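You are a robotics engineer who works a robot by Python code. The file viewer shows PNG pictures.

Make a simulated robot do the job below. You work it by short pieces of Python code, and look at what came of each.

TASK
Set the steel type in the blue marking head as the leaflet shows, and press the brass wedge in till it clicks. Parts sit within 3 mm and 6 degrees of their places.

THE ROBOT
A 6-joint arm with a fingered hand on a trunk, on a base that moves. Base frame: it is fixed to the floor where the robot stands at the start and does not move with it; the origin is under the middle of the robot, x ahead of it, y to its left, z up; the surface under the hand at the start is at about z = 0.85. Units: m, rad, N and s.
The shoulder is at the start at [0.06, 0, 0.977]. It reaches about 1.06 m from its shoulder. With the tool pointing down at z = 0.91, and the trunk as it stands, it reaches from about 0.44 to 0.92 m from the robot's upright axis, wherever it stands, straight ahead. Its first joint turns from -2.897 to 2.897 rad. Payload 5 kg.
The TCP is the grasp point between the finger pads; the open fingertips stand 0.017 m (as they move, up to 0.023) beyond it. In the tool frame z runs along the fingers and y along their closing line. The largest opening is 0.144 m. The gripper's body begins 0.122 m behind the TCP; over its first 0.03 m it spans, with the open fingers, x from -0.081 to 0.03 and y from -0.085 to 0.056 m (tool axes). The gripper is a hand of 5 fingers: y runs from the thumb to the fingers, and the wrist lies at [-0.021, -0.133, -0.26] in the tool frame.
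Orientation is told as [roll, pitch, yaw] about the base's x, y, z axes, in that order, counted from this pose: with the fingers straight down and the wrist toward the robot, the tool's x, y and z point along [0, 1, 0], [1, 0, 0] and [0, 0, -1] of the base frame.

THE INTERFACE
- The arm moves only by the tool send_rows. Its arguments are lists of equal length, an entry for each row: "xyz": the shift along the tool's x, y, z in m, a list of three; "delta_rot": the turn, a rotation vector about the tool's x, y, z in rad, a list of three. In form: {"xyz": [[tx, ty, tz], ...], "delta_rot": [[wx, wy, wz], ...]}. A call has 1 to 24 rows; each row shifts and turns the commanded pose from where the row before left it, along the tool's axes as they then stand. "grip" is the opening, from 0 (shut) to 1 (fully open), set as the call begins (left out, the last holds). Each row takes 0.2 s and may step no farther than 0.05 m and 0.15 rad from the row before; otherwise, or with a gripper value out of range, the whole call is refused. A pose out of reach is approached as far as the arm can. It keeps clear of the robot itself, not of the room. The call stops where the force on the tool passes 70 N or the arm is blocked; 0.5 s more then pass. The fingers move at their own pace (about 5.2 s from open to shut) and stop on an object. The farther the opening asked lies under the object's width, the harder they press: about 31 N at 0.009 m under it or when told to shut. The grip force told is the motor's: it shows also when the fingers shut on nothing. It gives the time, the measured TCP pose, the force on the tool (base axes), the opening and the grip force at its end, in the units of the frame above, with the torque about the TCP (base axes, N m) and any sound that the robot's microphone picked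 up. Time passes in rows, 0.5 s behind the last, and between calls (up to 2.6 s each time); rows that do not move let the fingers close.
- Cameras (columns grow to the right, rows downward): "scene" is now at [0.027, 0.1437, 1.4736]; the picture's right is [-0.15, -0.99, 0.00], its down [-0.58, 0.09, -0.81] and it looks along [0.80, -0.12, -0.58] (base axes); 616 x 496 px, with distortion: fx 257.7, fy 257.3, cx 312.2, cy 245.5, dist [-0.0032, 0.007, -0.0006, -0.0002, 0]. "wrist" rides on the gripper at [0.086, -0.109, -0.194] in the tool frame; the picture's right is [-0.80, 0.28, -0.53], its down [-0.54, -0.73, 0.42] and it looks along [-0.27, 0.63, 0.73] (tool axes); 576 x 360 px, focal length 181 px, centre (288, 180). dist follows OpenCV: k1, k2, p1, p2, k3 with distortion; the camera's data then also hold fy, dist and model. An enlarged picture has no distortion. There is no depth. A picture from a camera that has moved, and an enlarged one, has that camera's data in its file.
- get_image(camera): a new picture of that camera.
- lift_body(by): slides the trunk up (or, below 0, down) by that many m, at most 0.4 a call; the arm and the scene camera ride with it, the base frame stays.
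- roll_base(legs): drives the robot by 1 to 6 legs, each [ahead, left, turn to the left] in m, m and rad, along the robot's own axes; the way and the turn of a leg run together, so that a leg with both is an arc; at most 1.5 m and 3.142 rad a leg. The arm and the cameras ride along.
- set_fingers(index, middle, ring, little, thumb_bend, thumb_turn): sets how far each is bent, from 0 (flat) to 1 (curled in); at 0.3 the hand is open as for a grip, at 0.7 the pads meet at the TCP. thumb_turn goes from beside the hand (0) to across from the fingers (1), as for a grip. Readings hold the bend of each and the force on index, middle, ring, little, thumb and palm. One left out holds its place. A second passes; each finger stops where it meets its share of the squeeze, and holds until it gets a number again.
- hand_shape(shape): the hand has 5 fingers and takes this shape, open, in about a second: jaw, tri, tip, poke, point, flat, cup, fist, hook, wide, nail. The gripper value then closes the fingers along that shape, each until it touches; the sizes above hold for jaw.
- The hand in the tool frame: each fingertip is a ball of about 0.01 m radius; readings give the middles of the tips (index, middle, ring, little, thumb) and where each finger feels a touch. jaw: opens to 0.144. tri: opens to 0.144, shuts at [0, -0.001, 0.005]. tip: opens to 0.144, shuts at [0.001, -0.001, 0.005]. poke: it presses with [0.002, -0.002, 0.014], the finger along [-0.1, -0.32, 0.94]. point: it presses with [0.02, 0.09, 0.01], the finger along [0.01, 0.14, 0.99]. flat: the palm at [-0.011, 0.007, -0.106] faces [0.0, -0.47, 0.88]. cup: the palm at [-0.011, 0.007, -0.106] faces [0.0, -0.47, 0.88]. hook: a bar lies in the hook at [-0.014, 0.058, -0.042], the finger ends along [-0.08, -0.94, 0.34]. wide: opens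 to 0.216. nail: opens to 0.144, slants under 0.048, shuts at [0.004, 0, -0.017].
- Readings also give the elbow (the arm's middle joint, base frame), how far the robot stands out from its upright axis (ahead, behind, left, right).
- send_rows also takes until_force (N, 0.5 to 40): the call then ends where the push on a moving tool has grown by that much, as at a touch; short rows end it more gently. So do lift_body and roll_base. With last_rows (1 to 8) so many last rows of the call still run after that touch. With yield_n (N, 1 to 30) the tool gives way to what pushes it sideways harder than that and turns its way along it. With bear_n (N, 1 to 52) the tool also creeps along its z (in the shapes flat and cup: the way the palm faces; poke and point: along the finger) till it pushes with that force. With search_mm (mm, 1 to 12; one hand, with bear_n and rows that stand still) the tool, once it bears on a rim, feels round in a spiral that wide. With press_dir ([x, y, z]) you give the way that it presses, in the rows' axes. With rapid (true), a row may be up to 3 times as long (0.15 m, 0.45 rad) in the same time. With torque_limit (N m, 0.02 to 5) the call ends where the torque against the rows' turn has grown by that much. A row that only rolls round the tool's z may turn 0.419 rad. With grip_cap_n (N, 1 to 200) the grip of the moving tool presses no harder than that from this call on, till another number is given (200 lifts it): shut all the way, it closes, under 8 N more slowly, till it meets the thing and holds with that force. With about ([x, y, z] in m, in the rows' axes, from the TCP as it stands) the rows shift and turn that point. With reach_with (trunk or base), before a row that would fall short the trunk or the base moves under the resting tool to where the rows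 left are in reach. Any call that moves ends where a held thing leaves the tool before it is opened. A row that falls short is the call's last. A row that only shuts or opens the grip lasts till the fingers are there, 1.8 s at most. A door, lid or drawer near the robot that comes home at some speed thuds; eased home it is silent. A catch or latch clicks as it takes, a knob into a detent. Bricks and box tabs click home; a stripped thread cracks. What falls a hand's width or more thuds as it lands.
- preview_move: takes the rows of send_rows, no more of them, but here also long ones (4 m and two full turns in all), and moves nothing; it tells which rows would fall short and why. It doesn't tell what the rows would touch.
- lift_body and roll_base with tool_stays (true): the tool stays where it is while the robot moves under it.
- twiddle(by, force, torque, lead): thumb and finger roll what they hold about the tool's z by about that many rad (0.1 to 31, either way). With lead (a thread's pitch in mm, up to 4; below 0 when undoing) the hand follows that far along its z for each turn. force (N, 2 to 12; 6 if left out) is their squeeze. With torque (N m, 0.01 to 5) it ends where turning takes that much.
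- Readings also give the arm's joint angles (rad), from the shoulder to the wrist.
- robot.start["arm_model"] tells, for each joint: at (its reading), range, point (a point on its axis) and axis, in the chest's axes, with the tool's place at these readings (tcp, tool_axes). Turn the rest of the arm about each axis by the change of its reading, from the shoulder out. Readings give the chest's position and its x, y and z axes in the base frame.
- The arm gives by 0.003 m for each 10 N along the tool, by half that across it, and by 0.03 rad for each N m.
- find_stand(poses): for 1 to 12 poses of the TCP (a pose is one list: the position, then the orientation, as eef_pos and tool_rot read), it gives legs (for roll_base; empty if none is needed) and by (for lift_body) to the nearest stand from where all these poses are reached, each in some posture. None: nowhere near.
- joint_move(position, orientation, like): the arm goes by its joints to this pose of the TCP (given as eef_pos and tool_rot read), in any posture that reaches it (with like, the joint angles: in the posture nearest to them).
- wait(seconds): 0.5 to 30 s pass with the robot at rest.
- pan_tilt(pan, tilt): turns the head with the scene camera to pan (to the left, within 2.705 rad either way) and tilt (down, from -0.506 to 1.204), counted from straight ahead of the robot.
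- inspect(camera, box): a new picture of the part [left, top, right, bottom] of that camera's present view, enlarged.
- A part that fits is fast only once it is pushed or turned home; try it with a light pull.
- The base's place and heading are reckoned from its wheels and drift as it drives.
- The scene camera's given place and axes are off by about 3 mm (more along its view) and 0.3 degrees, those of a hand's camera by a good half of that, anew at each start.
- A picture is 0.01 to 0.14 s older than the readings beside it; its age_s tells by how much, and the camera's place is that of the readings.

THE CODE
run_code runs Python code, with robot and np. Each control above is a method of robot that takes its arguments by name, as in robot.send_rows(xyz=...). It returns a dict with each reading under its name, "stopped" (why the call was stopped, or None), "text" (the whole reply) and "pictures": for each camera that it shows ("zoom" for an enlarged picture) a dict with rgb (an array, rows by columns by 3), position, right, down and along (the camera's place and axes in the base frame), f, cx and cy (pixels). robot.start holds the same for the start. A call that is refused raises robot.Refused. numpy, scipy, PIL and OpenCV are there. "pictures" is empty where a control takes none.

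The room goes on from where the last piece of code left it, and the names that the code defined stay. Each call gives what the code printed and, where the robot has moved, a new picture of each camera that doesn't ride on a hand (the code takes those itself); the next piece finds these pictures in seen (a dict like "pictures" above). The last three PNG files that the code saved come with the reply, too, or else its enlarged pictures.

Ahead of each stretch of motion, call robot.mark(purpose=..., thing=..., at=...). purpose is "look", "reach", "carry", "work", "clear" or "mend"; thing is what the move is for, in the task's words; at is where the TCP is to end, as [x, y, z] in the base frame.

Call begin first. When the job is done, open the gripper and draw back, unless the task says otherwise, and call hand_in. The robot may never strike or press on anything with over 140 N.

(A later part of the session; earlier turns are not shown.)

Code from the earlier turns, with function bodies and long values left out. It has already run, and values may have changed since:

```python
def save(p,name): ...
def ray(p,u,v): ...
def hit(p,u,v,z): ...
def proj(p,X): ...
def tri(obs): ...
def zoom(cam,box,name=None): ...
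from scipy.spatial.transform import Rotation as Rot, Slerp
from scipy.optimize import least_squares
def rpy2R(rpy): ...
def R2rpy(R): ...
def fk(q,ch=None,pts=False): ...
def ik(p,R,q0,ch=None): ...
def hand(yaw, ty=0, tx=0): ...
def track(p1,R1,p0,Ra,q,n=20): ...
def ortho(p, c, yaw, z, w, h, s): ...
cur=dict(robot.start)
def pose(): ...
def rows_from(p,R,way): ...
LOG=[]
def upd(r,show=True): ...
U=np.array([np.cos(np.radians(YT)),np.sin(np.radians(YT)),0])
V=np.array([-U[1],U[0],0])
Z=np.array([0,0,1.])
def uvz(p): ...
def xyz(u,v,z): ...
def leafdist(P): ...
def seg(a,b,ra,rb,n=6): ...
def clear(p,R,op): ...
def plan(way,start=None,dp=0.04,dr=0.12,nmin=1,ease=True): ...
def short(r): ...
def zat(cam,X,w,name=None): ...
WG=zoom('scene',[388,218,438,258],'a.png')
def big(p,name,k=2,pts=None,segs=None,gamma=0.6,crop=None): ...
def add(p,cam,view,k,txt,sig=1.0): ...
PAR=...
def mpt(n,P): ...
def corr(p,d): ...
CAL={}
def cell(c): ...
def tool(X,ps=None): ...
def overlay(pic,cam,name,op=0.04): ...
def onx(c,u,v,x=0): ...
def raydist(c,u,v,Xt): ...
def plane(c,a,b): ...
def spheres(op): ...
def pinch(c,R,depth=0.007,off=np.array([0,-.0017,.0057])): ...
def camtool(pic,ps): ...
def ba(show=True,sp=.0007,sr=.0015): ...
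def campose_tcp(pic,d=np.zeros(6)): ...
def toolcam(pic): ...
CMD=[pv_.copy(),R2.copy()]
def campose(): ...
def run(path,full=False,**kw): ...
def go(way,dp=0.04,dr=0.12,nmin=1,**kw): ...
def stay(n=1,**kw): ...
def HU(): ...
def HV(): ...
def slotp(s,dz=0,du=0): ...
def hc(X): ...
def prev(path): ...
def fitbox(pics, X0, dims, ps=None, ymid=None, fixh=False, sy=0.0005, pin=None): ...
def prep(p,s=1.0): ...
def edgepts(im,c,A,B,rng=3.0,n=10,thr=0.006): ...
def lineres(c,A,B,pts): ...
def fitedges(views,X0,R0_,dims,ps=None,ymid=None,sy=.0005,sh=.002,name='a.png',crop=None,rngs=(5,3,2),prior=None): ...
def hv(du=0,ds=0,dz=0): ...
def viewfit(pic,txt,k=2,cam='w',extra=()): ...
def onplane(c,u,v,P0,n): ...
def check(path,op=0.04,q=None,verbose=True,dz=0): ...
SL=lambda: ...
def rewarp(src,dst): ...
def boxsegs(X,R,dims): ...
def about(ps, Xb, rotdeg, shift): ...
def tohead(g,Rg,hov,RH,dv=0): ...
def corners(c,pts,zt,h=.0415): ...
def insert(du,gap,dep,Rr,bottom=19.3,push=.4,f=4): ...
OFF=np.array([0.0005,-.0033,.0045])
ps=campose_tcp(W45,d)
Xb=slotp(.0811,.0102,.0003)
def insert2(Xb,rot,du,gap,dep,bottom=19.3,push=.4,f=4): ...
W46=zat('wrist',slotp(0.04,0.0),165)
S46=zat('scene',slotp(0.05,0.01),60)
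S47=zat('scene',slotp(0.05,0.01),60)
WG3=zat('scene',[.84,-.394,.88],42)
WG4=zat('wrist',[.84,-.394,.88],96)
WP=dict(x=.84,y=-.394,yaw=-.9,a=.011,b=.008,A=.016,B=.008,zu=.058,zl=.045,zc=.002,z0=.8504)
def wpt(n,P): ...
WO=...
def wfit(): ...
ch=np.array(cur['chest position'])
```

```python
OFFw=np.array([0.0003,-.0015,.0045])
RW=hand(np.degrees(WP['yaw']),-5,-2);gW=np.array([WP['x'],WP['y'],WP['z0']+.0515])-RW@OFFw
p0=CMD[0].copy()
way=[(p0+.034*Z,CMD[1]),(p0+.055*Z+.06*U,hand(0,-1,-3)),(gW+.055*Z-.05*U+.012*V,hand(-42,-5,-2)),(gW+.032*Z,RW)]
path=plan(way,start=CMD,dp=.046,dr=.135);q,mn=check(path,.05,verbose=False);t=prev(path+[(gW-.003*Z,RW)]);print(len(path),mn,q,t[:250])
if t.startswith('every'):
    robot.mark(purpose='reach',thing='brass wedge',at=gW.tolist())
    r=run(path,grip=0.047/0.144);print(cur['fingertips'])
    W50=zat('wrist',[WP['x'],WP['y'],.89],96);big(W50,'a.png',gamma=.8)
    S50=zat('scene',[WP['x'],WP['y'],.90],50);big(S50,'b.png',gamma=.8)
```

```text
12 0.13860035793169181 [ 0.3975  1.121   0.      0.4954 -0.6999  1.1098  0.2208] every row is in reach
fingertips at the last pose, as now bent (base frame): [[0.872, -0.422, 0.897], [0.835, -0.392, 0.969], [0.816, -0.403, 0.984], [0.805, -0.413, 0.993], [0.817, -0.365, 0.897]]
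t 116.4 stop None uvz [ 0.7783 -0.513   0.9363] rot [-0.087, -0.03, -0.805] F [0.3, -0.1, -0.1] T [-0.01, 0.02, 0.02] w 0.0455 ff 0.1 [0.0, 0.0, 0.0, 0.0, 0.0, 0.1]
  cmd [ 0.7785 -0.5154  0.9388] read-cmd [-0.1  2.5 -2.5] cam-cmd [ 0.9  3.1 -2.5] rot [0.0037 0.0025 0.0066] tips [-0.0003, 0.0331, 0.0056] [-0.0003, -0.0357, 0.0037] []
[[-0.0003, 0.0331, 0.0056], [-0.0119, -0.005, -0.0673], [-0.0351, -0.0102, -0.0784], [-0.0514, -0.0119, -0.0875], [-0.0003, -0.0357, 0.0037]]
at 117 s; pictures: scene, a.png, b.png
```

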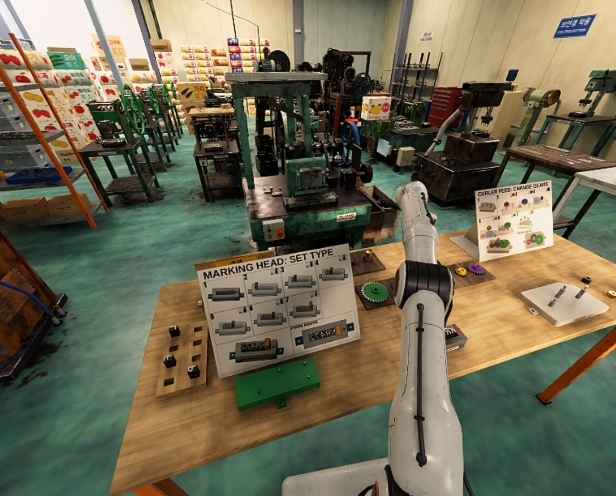

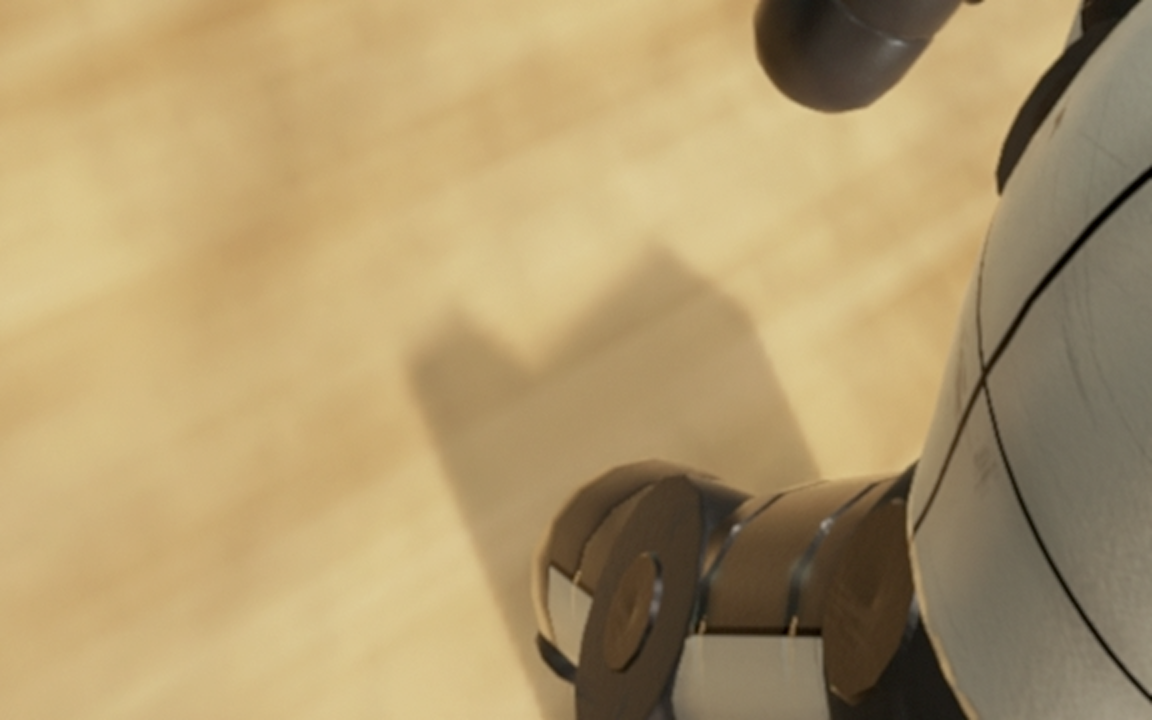

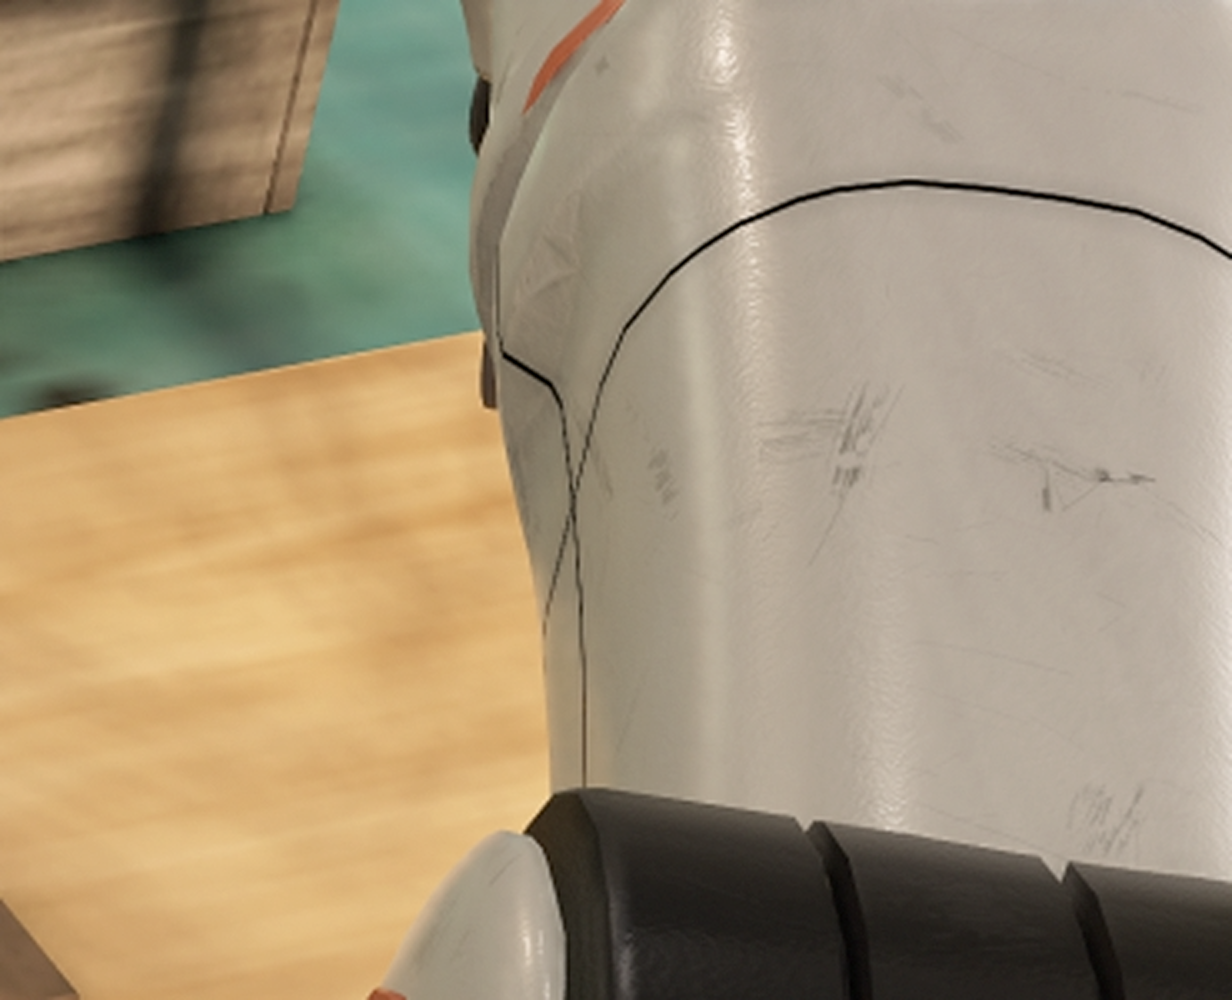

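```python
print(LOG[-1]['text']);print([p_.round(3) for p_,_ in path])
Wh2=robot.get_image(camera='wrist')['pictures']['wrist'];big(Wh2,'a.png',gamma=.9)
```

```text
time: 116.4
eef_pos: [0.8456, -0.3923, 0.9363]
tool_rot: [-0.087, -0.03, -0.805]
force: [0.3, -0.1, -0.1]
ft_torque: [-0.01, 0.02, 0.02]
grip_width: 0.0455
finger_force: 0.1
shape: tip
bend: [0.56, 0.93, 0.95, 0.96, 0.57, 1.0]
finger forces: [0.0, 0.0, 0.0, 0.0, 0.0, 0.1]
fingertips: [[-0.0003, 0.0331, 0.0056], [-0.0119, -0.005, -0.0673], [-0.0351, -0.0102, -0.0784], [-0.0514, -0.0119, -0.0875], [-0.0003, -0.0357, 0.0037]]
joint angles: [0.4, 1.105, 0.0, 0.527, -0.688, 1.093, 0.223]
elbow: [0.3687, -0.1315, 1.1807]
joints allow a turn about the tool's z of: [0.175, -0.524]
trunk travel left (down, up): [-0.465, 0.125]
robot x, y, heading: [0.0002, 0.0019, 0.001]
stands out: [0.911, 0.319, 0.319, 0.467]
chest position: [0.0021, -0.0005, 1.0558]
chest axes: [[1.0, 0.0, -0.0017], [0.0, 1.0, 0.0006], [0.0017, -0.0006, 1.0]]
head pan, tilt: [-0.148, 0.621]
[array([ 0.435, -0.325,  0.933]), array([ 0.458, -0.321,  0.961]), array([ 0.5  , -0.315,  0.967]), array([ 0.543, -0.315,  0.966]), array([ 0.585, -0.324,  0.966]), array([ 0.625, -0.336,  0.966]), array([ 0.666, -0.351,  0.965]), array([ 0.706, -0.366,  0.965]), array([ 0.746, -0.379,  0.963]), array([ 0.788, -0.389,  0.962]), array([ 0.828, -0.393,  0.949]), array([ 0.846, -0.395,  0.939])]
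at 117 s; pictures: a.png
```

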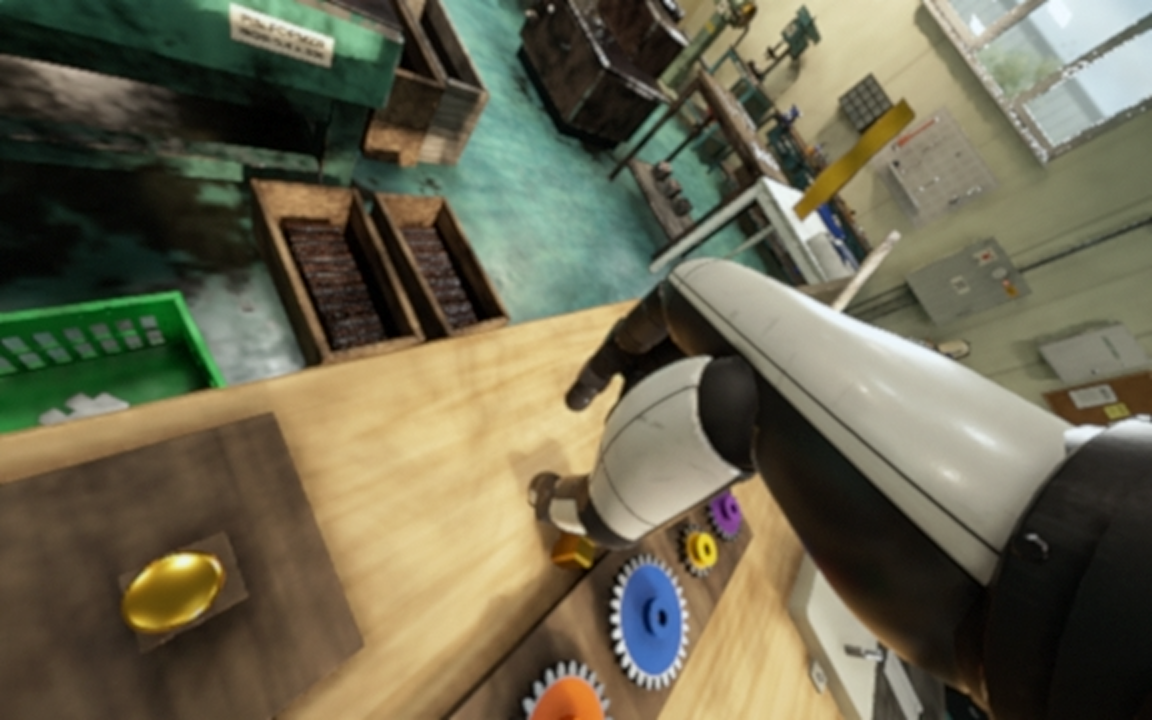

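```python
W51=zoom('wrist',[240,240,336,300]);big(W51,'a.png',gamma=.7)
c=corr(Wh2,CAL['w'])
for n,uv,z in [('wedge',(286,276),.86),('board edge',(222,359),.86),('board edge',(305,277),.86),('blue',(329,307),.885),('table far',(110,195),.85),('table far',(320,150),.85)]: print(n,hit(c,*uv,z),uvz(hit(c,*uv,z)))
```

```text
wedge [ 0.7646 -0.4177  0.86  ] [ 0.6944 -0.5261  0.86  ]
board edge [ 0.7293 -0.3031  0.86  ] [ 0.6765 -0.4075  0.86  ]
board edge [ 0.7462 -0.4535  0.86  ] [ 0.671  -0.5588  0.86  ]
blue [ 0.6981 -0.4576  0.885 ] [ 0.6228 -0.5558  0.885 ]
table far [ 0.9387 -0.2354  0.85  ] [ 0.8936 -0.3716  0.85  ]
table far [ 0.9988 -0.6758  0.85  ] [ 0.8879 -0.8161  0.85  ]
at 117 s; pictures: a.png
```

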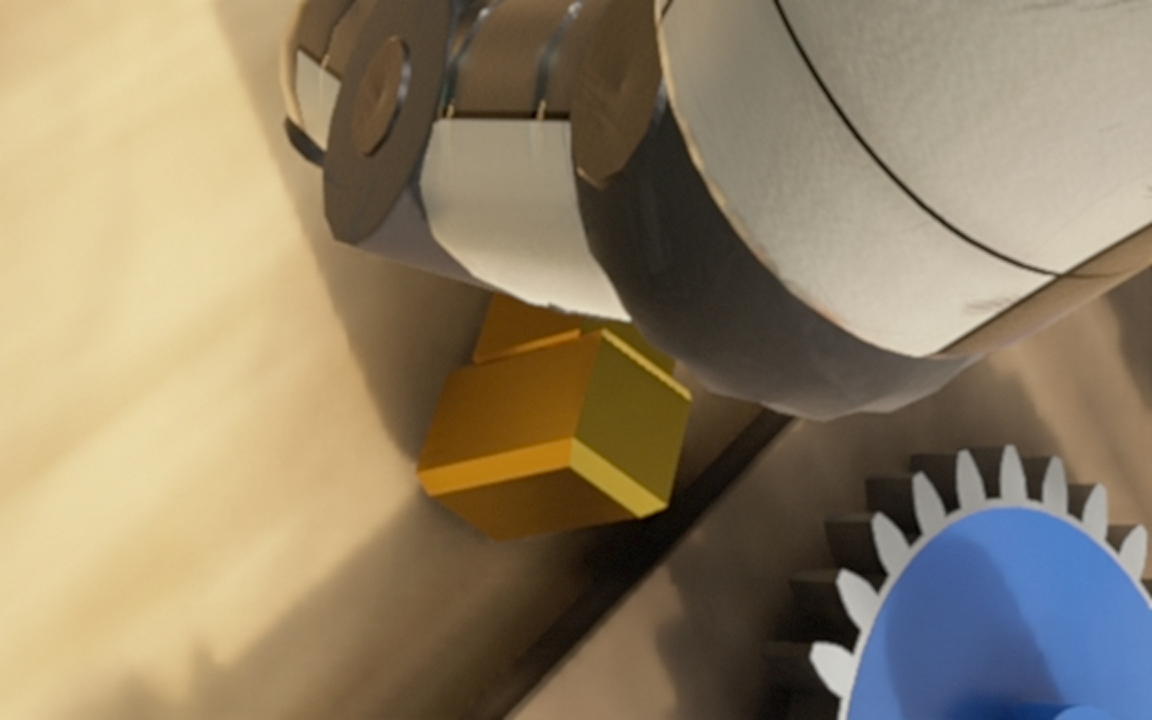

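```python
check(path,.05,q=np.array(LOG[-2]['joint angles']))
c=corr(W51,CAL['w'])
for n,uv,z in [('up top-left',(572,438),.8835),('up top-right',(667,505),.8835),('up low-left',(603,333),.882),('up low-right',(690,401),.882),('down top-left',(418,472),.852),('down low-left',(449,374),.8507)]:
    print(n,hit(c,uv[0]/2,uv[1]/2,z))
# wedge frame: z along its height, x along the 32 mm side, y along the 16 mm side
def wfit2(views,X0,Ra,extra=None):
    def f(x):
        R=Rot.from_rotvec(x[3:]).as_matrix()@Ra;r=[]
        for c_,k,L_ in views:
            for P_,uv in L_: r+=list((proj(c_,x[:3]+R@(np.array(P_)*1e-3))-((np.array(uv)+.5)/k-.5))/.8)
        if extra: r+=extra(x[:3],R)
        return np.array(r)
    s=least_squares(f,np.r_[X0,0,0,0],x_scale=[1e-3]*3+[.02]*3);sd=np.sqrt(np.diag(np.linalg.pinv(s.jac.T@s.jac)))
    print('res',s.fun.round(1),'sd',(sd[:3]*1e3).round(1),np.degrees(sd[3:]).round(1));return s.x[:3],Rot.from_rotvec(s.x[3:]).as_matrix()@Ra
w=np.array([np.cos(np.radians(134)),np.sin(np.radians(134)),0]);Ra=np.array([Z,np.cross(w,Z),w]).T
Lw=[((16,8,58),(572,438)),((16,-8,58),(667,505)),((16,8,45),(603,333)),((16,-8,45),(690,401)),((-16,8,58),(418,472)),((-16,8,45),(449,374)),((-14,-6,60),(495,540))]
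Xw,Rw=wfit2([(c,2,Lw)],np.array([.8,-.45,.86]),Ra,lambda X,R:[((X+R@[-.016,0,.045])[2]-.8507)/.001,((X+R@[-.011,0,.002])[2]-(X+R@[-.016,0,.045])[2])/.0003,R[2,1]/.005])
print(Xw,Rw,np.degrees(np.arctan2(Rw[1,2],Rw[0,2])),'head',Xw+Rw@[0,0,.052],uvz(Xw+Rw@[0,0,.052]),uvz(Xw))
for uv,z in [((500,718),.862),((795,420),.862),((470,715),.8507),((765,412),.8507),((1010,447),.876),((840,572),.876),((1140,530),.876)]: print(uv,uvz(hit(c,uv[0]/2,uv[1]/2,z)))
```

```text
0 [ 0.382 -0.385  0.933] [ 1.01  0.12  0.    2.11  0.67  0.96 -2.01] err 0.0000 clr 0.244 [0.   0.03 0.01] arm 0.390
1 [ 0.406 -0.385  0.961] [ 0.95  0.07  0.    2.08  0.64  0.91 -1.83] err 0.0000 clr 0.243 [ 0.01  0.04 -0.1 ] arm 0.378
2 [ 0.448 -0.386  0.967] [ 0.84  0.09  0.    2.04  0.64  0.78 -1.63] err 0.0000 clr 0.231 [ 0.01  0.04 -0.1 ] arm 0.342
3 [ 0.49  -0.392  0.966] [ 0.75  0.14  0.    1.98  0.59  0.64 -1.36] err 0.0000 clr 0.223 [ 0.09 -0.12 -0.2 ] arm 0.304
4 [ 0.53  -0.406  0.966] [ 0.67  0.21  0.    1.89  0.45  0.54 -1.05] err 0.0000 clr 0.186 [ 0.09 -0.12 -0.2 ] arm 0.273
5 [ 0.569 -0.425  0.966] [ 0.61  0.29  0.    1.77  0.24  0.49 -0.71] err 0.0000 clr 0.160 [ 0.09 -0.12 -0.2 ] arm 0.248
6 [ 0.606 -0.445  0.965] [ 0.56  0.39  0.    1.63 -0.01  0.5  -0.38] err 0.0000 clr 0.147 [ 0.09 -0.12 -0.2 ] arm 0.229
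7 [ 0.644 -0.466  0.965] [ 0.52  0.5   0.    1.47 -0.24  0.56 -0.1 ] err 0.0000 clr 0.153 [ 0.09 -0.12 -0.2 ] arm 0.216
8 [ 0.682 -0.486  0.963] [ 0.48  0.63  0.    1.28 -0.43  0.67  0.1 ] err 0.0000 clr 0.174 [ 0.09 -0.12 -0.2 ] arm 0.202
9 [ 0.722 -0.501  0.962] [ 0.44  0.78  0.    1.03 -0.58  0.83  0.23] err 0.0000 clr 0.206 [ 0.09 -0.12 -0.2 ] arm 0.184
10 [ 0.76  -0.511  0.949] [ 0.41  0.98  0.    0.73 -0.66  0.99  0.25] err 0.0000 clr 0.228 [-0.02 -0.13 -0.26] arm 0.158
11 [ 0.778 -0.515  0.939] [ 0.4   1.11  0.    0.52 -0.7   1.1   0.23] err 0.0000 clr 0.231 [-0.02 -0.13 -0.26] arm 0.139
up top-left [ 0.7696 -0.4038  0.8835]
up top-right [ 0.7569 -0.4138  0.8835]
up low-left [ 0.7775 -0.4144  0.882 ]
up low-right [ 0.7649 -0.4237  0.882 ]
down top-left [ 0.7673 -0.4016  0.852 ]
down low-left [ 0.7753 -0.4115  0.8507]
res [ 0.7 -0.7 -0.4  0.1 -0.2  0.3  1.3 -0.1 -2.1 -0.2 -0.9 -0.1  1.5  0.6 -1.2  0.9 -0.2] sd [0.4 0.6 0.9] [0.3 0.2 0.5]
[ 0.7971 -0.4538  0.8605] [[ 0.0672  0.7937 -0.6046]
 [-0.0858  0.6084  0.789 ]
 [ 0.994  -0.0011  0.109 ]] 127.46339031046884 head [ 0.7657 -0.4127  0.8662] [ 0.6963 -0.5214  0.8662] [ 0.7213 -0.5666  0.8605]
(500, 718) [ 0.6742 -0.5009  0.862 ]
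(795, 420) [ 0.6727 -0.5615  0.862 ]
(470, 715) [ 0.672  -0.5035  0.8507]
(765, 412) [ 0.6714 -0.566   0.8507]
(1010, 447) [ 0.6538 -0.5831  0.876 ]
(840, 572) [ 0.6612 -0.5461  0.876 ]
(1140, 530) [ 0.6304 -0.5989  0.876 ]
at 117 s; pictures: none, as the robot has not moved
```

```python
ch=np.array(cur['chest position']);yawp=np.degrees(np.arctan2(Rw[1,2],Rw[0,2]))-90
c=corr(Wh2,CAL['w'])
WB=zoom('wrist',[278,268,398,343]);big(WB,'a.png',gamma=.7)
for ty in(-35,-45,-55):
    RP=hand(yawp,ty,0);Pp=Xw+Rw@[.008,0,.0515];gP=Pp-RP@OFFw
    q,e=track(gP,RP,CMD[0],CMD[1],np.array(cur['joint angles'])) if False else ik(gP,RP,[.3,.7,0,1.2,-.5,1.2,-.8],ch)
    S=spheres(.028);Ps=gP+S[:,:3]@RP.T;print('pick',ty,q,round(e,4),'lowest',np.sort(Ps[:,2]-S[:,3])[[0,-1]],'cam',uvz(Ps[-1]))
    Rin=RP.T@Rw
    for sgn in(1,-1):
        Rt=np.array([sgn*HU(),sgn*HV(),Z]).T;RH=Rt@Rin.T
        for dz in(.01,-.012):
            g_=slotp(.0887,dz)+Rt@[.008,0,.0515]-RH@OFFw
            sols=set()
            for q0_ in([.6,.5,0,1.5,.5,2,-2.5],[.6,.5,0,1.5,-.5,2,2.5],[.9,0,0,2.3,-1,1,1.5],[.9,0,0,2.3,2,-1,-1.5]):
                q,e=ik(g_,RH,q0_,ch)
                if e<1e-4: sols.add(tuple(float(x) for x in q.round(2)))
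            print('   ',np.degrees(R2rpy(RH)).round(0),dz,sols)
```

```text
pick -35 [ 0.6407  0.7736  0.      1.3402  0.9097  0.63   -2.4826] 0.0 lowest [0.8622 1.055 ] cam [ 0.5055 -0.411   0.9929]
    [49. -0. 98.] 0.01 set()
    [49. -0. 98.] -0.012 set()
    [ 49.  -0. -82.] 0.01 set()
    [ 49.  -0. -82.] -0.012 set()
pick -45 [ 0.6236  0.7184  0.      1.5083  1.4102  0.4922 -3.002 ] 0.001 lowest [0.8625 1.0282] cam [ 0.4969 -0.3955  0.9581]
    [39. -0. 98.] 0.01 set()
    [39. -0. 98.] -0.012 set()
    [ 39.  -0. -82.] 0.01 {(0.97, -0.19, 0.0, 2.55, -0.97, -0.24, 1.87), (0.97, -0.19, 0.0, 2.55, 2.05, 0.24, -1.4)}
    [ 39.  -0. -82.] -0.012 set()
pick -55 [ 0.6075  0.6999  0.      1.6416 -0.8785 -0.5286 -0.2838] 0.0 lowest [0.8629 0.996 ] cam [ 0.4914 -0.3855  0.9207]
    [29.  0. 98.] 0.01 set()
    [29.  0. 98.] -0.012 {(0.69, 0.91, 0.0, 0.98, -1.08, 2.78, 2.84)}
    [ 29.   0. -82.] 0.01 {(0.86, -0.2, 0.0, 2.47, -0.04, 0.08, 0.74)}
    [ 29.   0. -82.] -0.012 {(0.86, -0.15, 0.0, 2.49, -0.82, 0.0, 1.55), (0.86, -0.15, 0.0, 2.49, -0.82, 0.0, 1.56), (0.86, -0.15, 0.0, 2.49, 2.26, -0.0, -1.52)}
at 117 s; pictures: a.png
```

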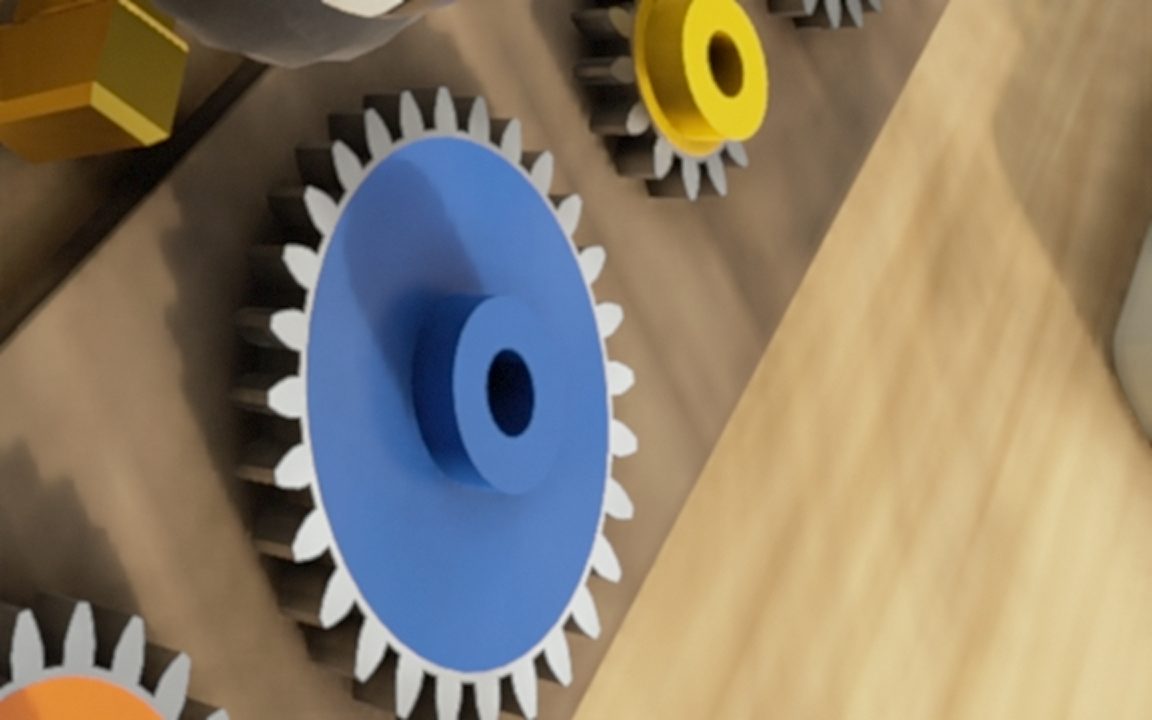

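```python
def jpath(way,q,start,n=8):
    Q=[];p,R=start
    for p1,R1 in way:
        sl=Slerp([0,1],Rot.from_matrix([R,R1]))
        for s in np.linspace(0,1,n+1)[1:]:
            q,e=ik(p+(p1-p)*s,sl(s).as_matrix(),q,ch);Q.append(np.r_[q,e])
        p,R=p1,R1
    return np.array(Q)
TYP=-39
RP=hand(yawp,TYP,-2);PIN=np.array([.007,0,.0515]);gP=Xw+Rw@PIN-RP@OFFw;Rin=RP.T@Rw
Q=jpath([(gP+.04*Z,RP),(gP,RP)],np.array(cur['joint angles']),CMD);print(Q.round(2));qP=Q[7,:7]
for u_,v_ in[(.51,-.42),(.50,-.5),(.73,-.5)]:
  for th in(37,15,-10,-35,-60):
    R_=hand(th,0,0);Rt=np.array([-R_[:,0],np.cross(Z,-R_[:,0]),Z]).T;RE=Rt@Rin.T
    gE=xyz(u_,v_,.8507)+Rt@PIN-RE@OFFw
    Q=jpath([(gE+.05*Z,RE),(gE,RE)],qP,(gP+.04*Z,RP),6)
    s='%s %s th %d rpy %s err %.3f q %s minq6 %.2f'%(u_,v_,th,np.degrees(R2rpy(RE)).round(0),Q[:,7].max(),Q[-1,:7].round(2),np.abs(Q[:,5]).min())
    for dy in(90,-90):
        Q2=jpath([(gE+.04*Z,hand(th+dy,-5,-2))],Q[5,:7],(gE+.05*Z,RE),6);s+='\n      %d err %.3f q %s minq6 %.2f'%(th+dy,Q2[:,7].max(),Q2[-1,:7].round(2),np.abs(Q2[:,5]).min())
    print(s)
```

```text
[[ 0.41  0.95  0.    0.82 -0.63  0.82  0.18  0.  ]
 [ 0.43  0.86  0.    1.   -0.54  0.62  0.05  0.  ]
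 [ 0.46  0.8   0.    1.14 -0.37  0.44 -0.19  0.  ]
 [ 0.49  0.75  0.    1.24 -0.05  0.32 -0.63  0.  ]
 [ 0.53  0.72  0.    1.32  0.48  0.28 -1.31  0.  ]
 [ 0.57  0.7   0.    1.37  0.88  0.35 -1.93  0.  ]
 [ 0.61  0.69  0.    1.4   1.03  0.47 -2.33  0.  ]
 [ 0.65  0.69  0.    1.41  1.04  0.61 -2.61  0.  ]
 [ 0.65  0.7   0.    1.41  1.05  0.6  -2.62  0.  ]
 [ 0.65  0.71  0.    1.42  1.07  0.6  -2.64  0.  ]
 [ 0.65  0.71  0.    1.42  1.09  0.6  -2.65  0.  ]
 [ 0.65  0.72  0.    1.42  1.1   0.59 -2.67  0.  ]
 [ 0.65  0.73  0.    1.42  1.12  0.59 -2.69  0.  ]
 [ 0.65  0.73  0.    1.42  1.13  0.59 -2.7   0.  ]
 [ 0.65  0.74  0.    1.42  1.15  0.58 -2.72  0.  ]
 [ 0.65  0.75  0.    1.43  1.16  0.58 -2.73  0.  ]]
0.51 -0.42 th 37 rpy [45. -0. 35.] err 0.012 q [ 0.85  1.43  0.    0.2  -0.34  2.73 -2.18] minq6 0.88
      127 err 0.164 q [ 0.52  0.66  0.    1.26 -0.37  1.81 -3.  ] minq6 1.81
      -53 err 0.185 q [ 0.5   1.27  0.    0.03 -1.03  2.05 -0.33] minq6 2.04
0.51 -0.42 th 15 rpy [45. -0. 13.] err 0.000 q [ 0.93  1.02  0.    0.98  0.26  1.93 -1.71] minq6 0.82
      105 err 0.088 q [ 0.66  0.76  0.    1.1  -0.25  1.98 -3.  ] minq6 1.98
      -75 err 0.000 q [ 0.42  0.31  0.    1.8  -1.08  0.94  1.14] minq6 0.60
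0.51 -0.42 th -10 rpy [ 45.  -0. -12.] err 0.000 q [ 1.    0.73  0.    1.5   0.69  1.41 -1.51] minq6 0.75
      80 err 0.000 q [ 0.8   0.79  0.    1.06 -0.09  2.03 -2.96] minq6 1.62
      -100 err 0.000 q [ 0.38  0.45  0.    1.61 -1.15  1.35  1.31] minq6 0.55
0.51 -0.42 th -35 rpy [ 45.  -0. -37.] err 0.000 q [ 1.    0.49  0.    1.91  1.16  0.98 -1.44] minq6 0.67
      55 err 0.000 q [ 0.84  0.6   0.    1.38  0.23  1.59 -2.53] minq6 1.14
      -125 err 0.000 q [ 0.38  0.61  0.    1.36 -1.19  1.77  1.39] minq6 0.38
0.51 -0.42 th -60 rpy [ 45.  -0. -62.] err 0.000 q [ 0.89  0.29  0.    2.22  1.91  0.6  -1.6 ] minq6 0.55
      30 err 0.000 q [ 0.84  0.42  0.    1.65  0.48  1.17 -2.14] minq6 0.68
      -150 err 0.113 q [ 0.38  0.52  0.    1.61  2.86 -1.57 -0.28] minq6 0.12
0.5 -0.5 th 37 rpy [45. -0. 35.] err 0.063 q [ 0.93  1.42  0.    0.21 -0.27  2.63 -2.15] minq6 0.91
      127 err 0.192 q [ 0.6   0.73  0.    1.16 -0.41  1.78 -3.  ] minq6 1.78
      -53 err 0.154 q [ 0.63  1.28  0.    0.03 -0.87  1.88 -0.36] minq6 1.88
0.5 -0.5 th 15 rpy [45. -0. 13.] err 0.010 q [ 1.    1.43  0.    0.21  0.05  2.33 -1.7 ] minq6 0.85
      105 err 0.117 q [ 0.73  0.86  0.    0.93 -0.29  2.   -3.  ] minq6 2.00
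      -75 err 0.140 q [ 0.55  1.3   0.    0.03 -1.19  2.04 -0.01] minq6 1.95
0.5 -0.5 th -10 rpy [ 45.  -0. -12.] err 0.000 q [ 1.06  0.92  0.    1.16  0.56  1.57 -1.45] minq6 0.77
      80 err 0.019 q [ 0.86  0.99  0.    0.7  -0.21  2.21 -3.  ] minq6 1.81
      -100 err 0.000 q [ 0.5   0.55  0.    1.46 -1.13  1.31  1.2 ] minq6 0.65
0.5 -0.5 th -35 rpy [ 45.  -0. -37.] err 0.000 q [ 1.07  0.64  0.    1.65  1.01  1.07 -1.34] minq6 0.69
      55 err 0.000 q [ 0.92  0.8   0.    1.04  0.12  1.79 -2.59] minq6 1.26
      -125 err 0.000 q [ 0.49  0.72  0.    1.18 -1.21  1.75  1.27] minq6 0.48
0.5 -0.5 th -60 rpy [ 45.  -0. -62.] err 0.000 q [ 0.99  0.43  0.    2.01  1.66  0.64 -1.42] minq6 0.62
      30 err 0.000 q [ 0.92  0.59  0.    1.39  0.39  1.31 -2.17] minq6 0.76
      -150 err 0.103 q [ 0.48  0.63  0.    1.43  2.86 -1.62 -0.38] minq6 0.24
0.73 -0.5 th 37 rpy [45. -0. 35.] err 0.160 q [ 0.74  1.41  0.    0.21  0.26  1.97 -1.58] minq6 0.92
      127 err 0.205 q [ 0.49  1.12  0.    0.48 -0.29  1.95 -3.  ] minq6 1.95
      -53 err 0.113 q [ 0.4   0.91  0.    0.85 -0.79  1.01  0.46] minq6 0.99
0.73 -0.5 th 15 rpy [45. -0. 13.] err 0.097 q [ 0.77  1.43  0.    0.21  0.43  1.76 -1.26] minq6 0.85
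      105 err 0.148 q [ 0.6   1.24  0.    0.26 -0.2   2.14 -3.  ] minq6 1.89
      -75 err 0.056 q [ 0.35  1.14  0.    0.45 -1.05  1.48  0.61] minq6 1.06
0.73 -0.5 th -10 rpy [ 45.  -0. -12.] err 0.021 q [ 0.79  1.44  0.    0.21  0.53  1.53 -0.92] minq6 0.76
      80 err 0.097 q [ 0.66  1.28  0.    0.21 -0.01  2.03 -2.67] minq6 1.64
      -100 err 0.033 q [ 0.32  1.28  0.    0.2  -1.28  1.86  0.77] minq6 0.91
0.73 -0.5 th -35 rpy [ 45.  -0. -37.] err 0.000 q [ 0.75  0.94  0.    1.12  0.97  0.86 -0.86] minq6 0.67
      55 err 0.049 q [ 0.67  1.28  0.    0.21  0.13  1.8  -2.2 ] minq6 1.10
      -125 err 0.074 q [ 0.33  1.28  0.    0.21 -1.39  2.12  0.99] minq6 0.63
0.73 -0.5 th -60 rpy [ 45.  -0. -62.] err 0.000 q [ 0.64  0.72  0.    1.51  1.65  0.3  -0.96] minq6 0.29
      30 err 0.003 q [ 0.65  1.27  0.    0.21  0.14  1.59 -1.72] minq6 0.48
      -150 err 0.112 q [ 0.35  1.28  0.    0.2  -1.43  2.38  1.2 ] minq6 0.30
at 117 s; pictures: none, as the robot has not moved
```

```python
Sn=robot.get_image(camera='scene')['pictures']['scene'];cs=corr(Sn,CAL['s'])
for n,uv,z in [('white',(521,294),.87),('white',(554,324),.87),('white',(608,308),.87),('white',(558,283),.87),('tab',(533,311),.852),('boardN',(366,310),.8507),('boardN',(496,278),.8507),('green',(375,291),.885),('red',(399,286),.885),('orange',(418,281),.885),('blue',(442,276),.885),('yellow',(461,270),.89)]: print(n,uvz(hit(cs,*uv,z)).round(3))
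cb=corr(WB,CAL['w'])
for n,uv,z in [('tooth top',(270,397),.872),('tooth bot',(232,392),.860),('tooth bot',(232,392),.857),('hub',(510,392),.884),('hub',(510,392),.88),('disc',(457,403),.872),('disc',(457,403),.868)]: print(n,z,uvz(hit(cb,uv[0]/2,uv[1]/2,z)).round(4))
BOX={'table':([0,-2,0],[1,2,.8507]),'board':([.565,-.75,.85],[.673,-.23,.861]),'head':([.350,-.432,.85],[.410,-.29,.893]),'types':([.368,-.396,.85],[.392,-.31,.916]),'white':([.31,-.95,.85],[.48,-.66,.875])}
CYL={'blue':(.622,-.559,.042,.874),'bluehub':(.622,-.559,.014,.888),'orange':(.622,-.462,.035,.888)}
def obst(p,R,op):
    S=spheres(op);P=uvz(p+S[:,:3]@R.T);o={}
    for k,(a,b) in BOX.items(): o[k]=(np.linalg.norm(P-np.clip(P,a,b),axis=1)-S[:,3]).min()
    for k,(u,v,r_,z) in CYL.items(): o[k]=(np.hypot(np.maximum(np.hypot(P[:,0]-u,P[:,1]-v)-r_,0),np.maximum(P[:,2]-z,0))-S[:,3]).min()
    k=min(o,key=o.get);return k,round(float(o[k]),4)
def retime(way,start=None,q=None,dp=.035,dr=.12,jl=(.13,.11,1,.14,.22,.2,.24),op=.03,show=True):
    start=CMD if start is None else start;q=np.array(cur['joint angles']) if q is None else q
    fine=[tuple(start)]+plan(way,start=start,dp=.005,dr=.017,ease=False);Q=[];E=[]
    for p,R in fine: q,e=ik(p,R,q,ch);Q.append(q);E.append(e)
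    Q=np.array(Q);P=np.array([f[0] for f in fine]);Rs=Rot.from_matrix([f[1] for f in fine])
    ds=np.max(np.c_[np.linalg.norm(np.diff(P,axis=0),axis=1)/dp,(Rs[:-1].inv()*Rs[1:]).magnitude()/dr,np.abs(np.diff(Q,axis=0))/jl],axis=1)+1e-6;s=np.r_[0,np.cumsum(ds)]
    n=int(np.ceil(s[-1]+1.4));w=np.ones(n);w[0]=.5;w[-2:]=[.7,.4];t=np.minimum(np.cumsum(w)/w.sum()*s[-1],s[-1])
    path=list(zip(np.array([np.interp(t,s,P[:,k]) for k in range(3)]).T,Slerp(s,Rs)(t).as_matrix()))
    if show:
        for tt,(p,R) in zip(t,path): print(uvz(p).round(3),np.array([np.interp(tt,s,Q[:,k]) for k in range(7)]).round(2),obst(p,R,op))
    print('rows',n,'max err',max(E));return path,Q[-1]
print(obst(gP,RP,.028))
hovP=gP+.036*Z
path,qP=retime([(hovP+.028*Z+.012*U,hand(12,-11,-2)),(hovP+.016*Z,hand(yawp-2,-26,-2)),(hovP,RP)]);print(prev(path+[(gP,RP)])[:200])
```

```text
white [ 0.453 -0.77   0.87 ]
white [ 0.323 -0.751  0.87 ]
white [ 0.317 -0.993  0.87 ]
white [ 0.455 -0.955  0.87 ]
tab [ 0.391 -0.76   0.852]
boardN [ 0.564 -0.212  0.851]
boardN [ 0.559 -0.78   0.851]
green [ 0.607 -0.265  0.885]
red [ 0.604 -0.361  0.885]
orange [ 0.607 -0.443  0.885]
blue [ 0.603 -0.547  0.885]
yellow [ 0.606 -0.636  0.89 ]
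tooth top 0.872 [ 0.642  -0.5249  0.872 ]
tooth bot 0.86 [ 0.6401 -0.5268  0.86  ]
tooth bot 0.857 [ 0.6383 -0.5288  0.857 ]
hub 0.884 [ 0.6174 -0.5588  0.884 ]
hub 0.88 [ 0.6143 -0.5622  0.88  ]
disc 0.872 [ 0.6153 -0.5575  0.872 ]
disc 0.868 [ 0.6124 -0.5608  0.868 ]
('board', 0.0018)
[ 0.775 -0.516  0.939] [ 0.41  1.07  0.    0.59 -0.67  1.04  0.21] ('table', 0.0721)
[ 0.766 -0.516  0.939] [ 0.43  0.99  0.    0.73 -0.58  0.93  0.14] ('table', 0.0727)
[ 0.756 -0.517  0.94 ] [ 0.45  0.93  0.    0.84 -0.46  0.82 -0.  ] ('table', 0.0733)
[ 0.747 -0.518  0.94 ] [ 0.48  0.89  0.    0.91 -0.33  0.75 -0.19] ('table', 0.0737)
[ 0.738 -0.518  0.941] [ 0.51  0.86  0.    0.96 -0.18  0.71 -0.41] ('orange', 0.0721)
[ 0.73  -0.519  0.941] [ 0.54  0.84  0.    0.99 -0.03  0.71 -0.64] ('orange', 0.067)
[ 0.723 -0.519  0.941] [ 0.56  0.83  0.    1.    0.1   0.74 -0.87] ('orange', 0.0633)
[ 0.717 -0.519  0.941] [ 0.59  0.84  0.    1.    0.2   0.79 -1.09] ('orange', 0.0608)
[ 0.712 -0.52   0.941] [ 0.61  0.85  0.    0.97  0.26  0.86 -1.29] ('orange', 0.0594)
[ 0.708 -0.52   0.941] [ 0.62  0.86  0.    0.97  0.31  0.91 -1.46] ('blue', 0.0571)
[ 0.704 -0.52   0.939] [ 0.63  0.83  0.    1.03  0.39  0.89 -1.64] ('blue', 0.0539)
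[ 0.7   -0.52   0.936] [ 0.64  0.81  0.    1.08  0.47  0.87 -1.82] ('blue', 0.0499)
[ 0.698 -0.52   0.932] [ 0.65  0.79  0.    1.12  0.54  0.87 -2.  ] ('blue', 0.0457)
[ 0.697 -0.52   0.928] [ 0.66  0.78  0.    1.18  0.62  0.84 -2.18] ('blue', 0.0415)
[ 0.697 -0.52   0.921] [ 0.65  0.73  0.    1.31  0.82  0.7  -2.37] ('blue', 0.0352)
[ 0.697 -0.52   0.916] [ 0.65  0.71  0.    1.38  0.97  0.63 -2.53] ('blue', 0.0304)
[ 0.697 -0.52   0.913] [ 0.65  0.7   0.    1.41  1.05  0.6  -2.62] ('blue', 0.028)
rows 17 max err 1.0205753413252758e-08
every row is in reach
fingertips at the last pose, as now bent (base frame): [[0.794, -0.392, 0.871], [0.74, -0.388, 0.934], [0.741, -0.4, 0.958], [0.744, -0.408, 0.975], [0.739, -0.433, 0.87]]
at 117 s; pictures: scene
```

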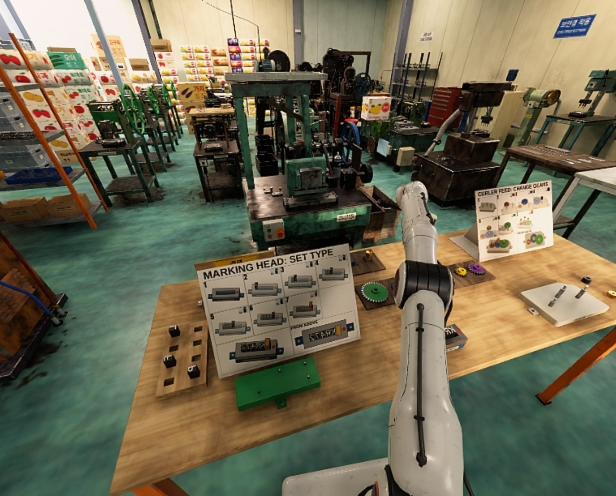

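```python
robot.mark(purpose='mend',thing='brass wedge',at=gP.tolist())
r=run(path,grip=0.032/0.144);print(cur['fingertips'])
W52=zat('wrist',Xw+Rw@[0,0,.035],96);big(W52,'a.png',gamma=.7)
W53=zat('wrist',Xw+Rw@[0,0,.055],220);big(W53,'b.png',gamma=.7)
S52=zat('scene',Xw+Rw@[0,0,.035],50);big(S52,'c.png',gamma=.7)
```

```text
t 121.3 stop None uvz [ 0.6964 -0.5186  0.9115] rot [-0.676, -0.036, 0.661] F [0.7, 0.8, 0.2] T [0.02, 0.01, 0.02] w 0.0387 ff 0.0 [0.0, 0.0, 0.0, 0.1, 0.0, 0.0]
  cmd [ 0.6968 -0.5195  0.9128] read-cmd [-0.4  0.9 -1.3] cam-cmd [-0.4  2.  -0.7] rot [ 0.0007 -0.0001  0.007 ] tips [0.007, 0.0259, 0.0051] [0.0, -0.0274, 0.0037] []
[[0.007, 0.0259, 0.0051], [-0.0179, -0.0053, -0.0674], [-0.0348, -0.0105, -0.0785], [-0.0514, -0.0119, -0.0875], [0.0, -0.0274, 0.0037]]
at 123 s; pictures: scene, a.png, b.png, c.png
```

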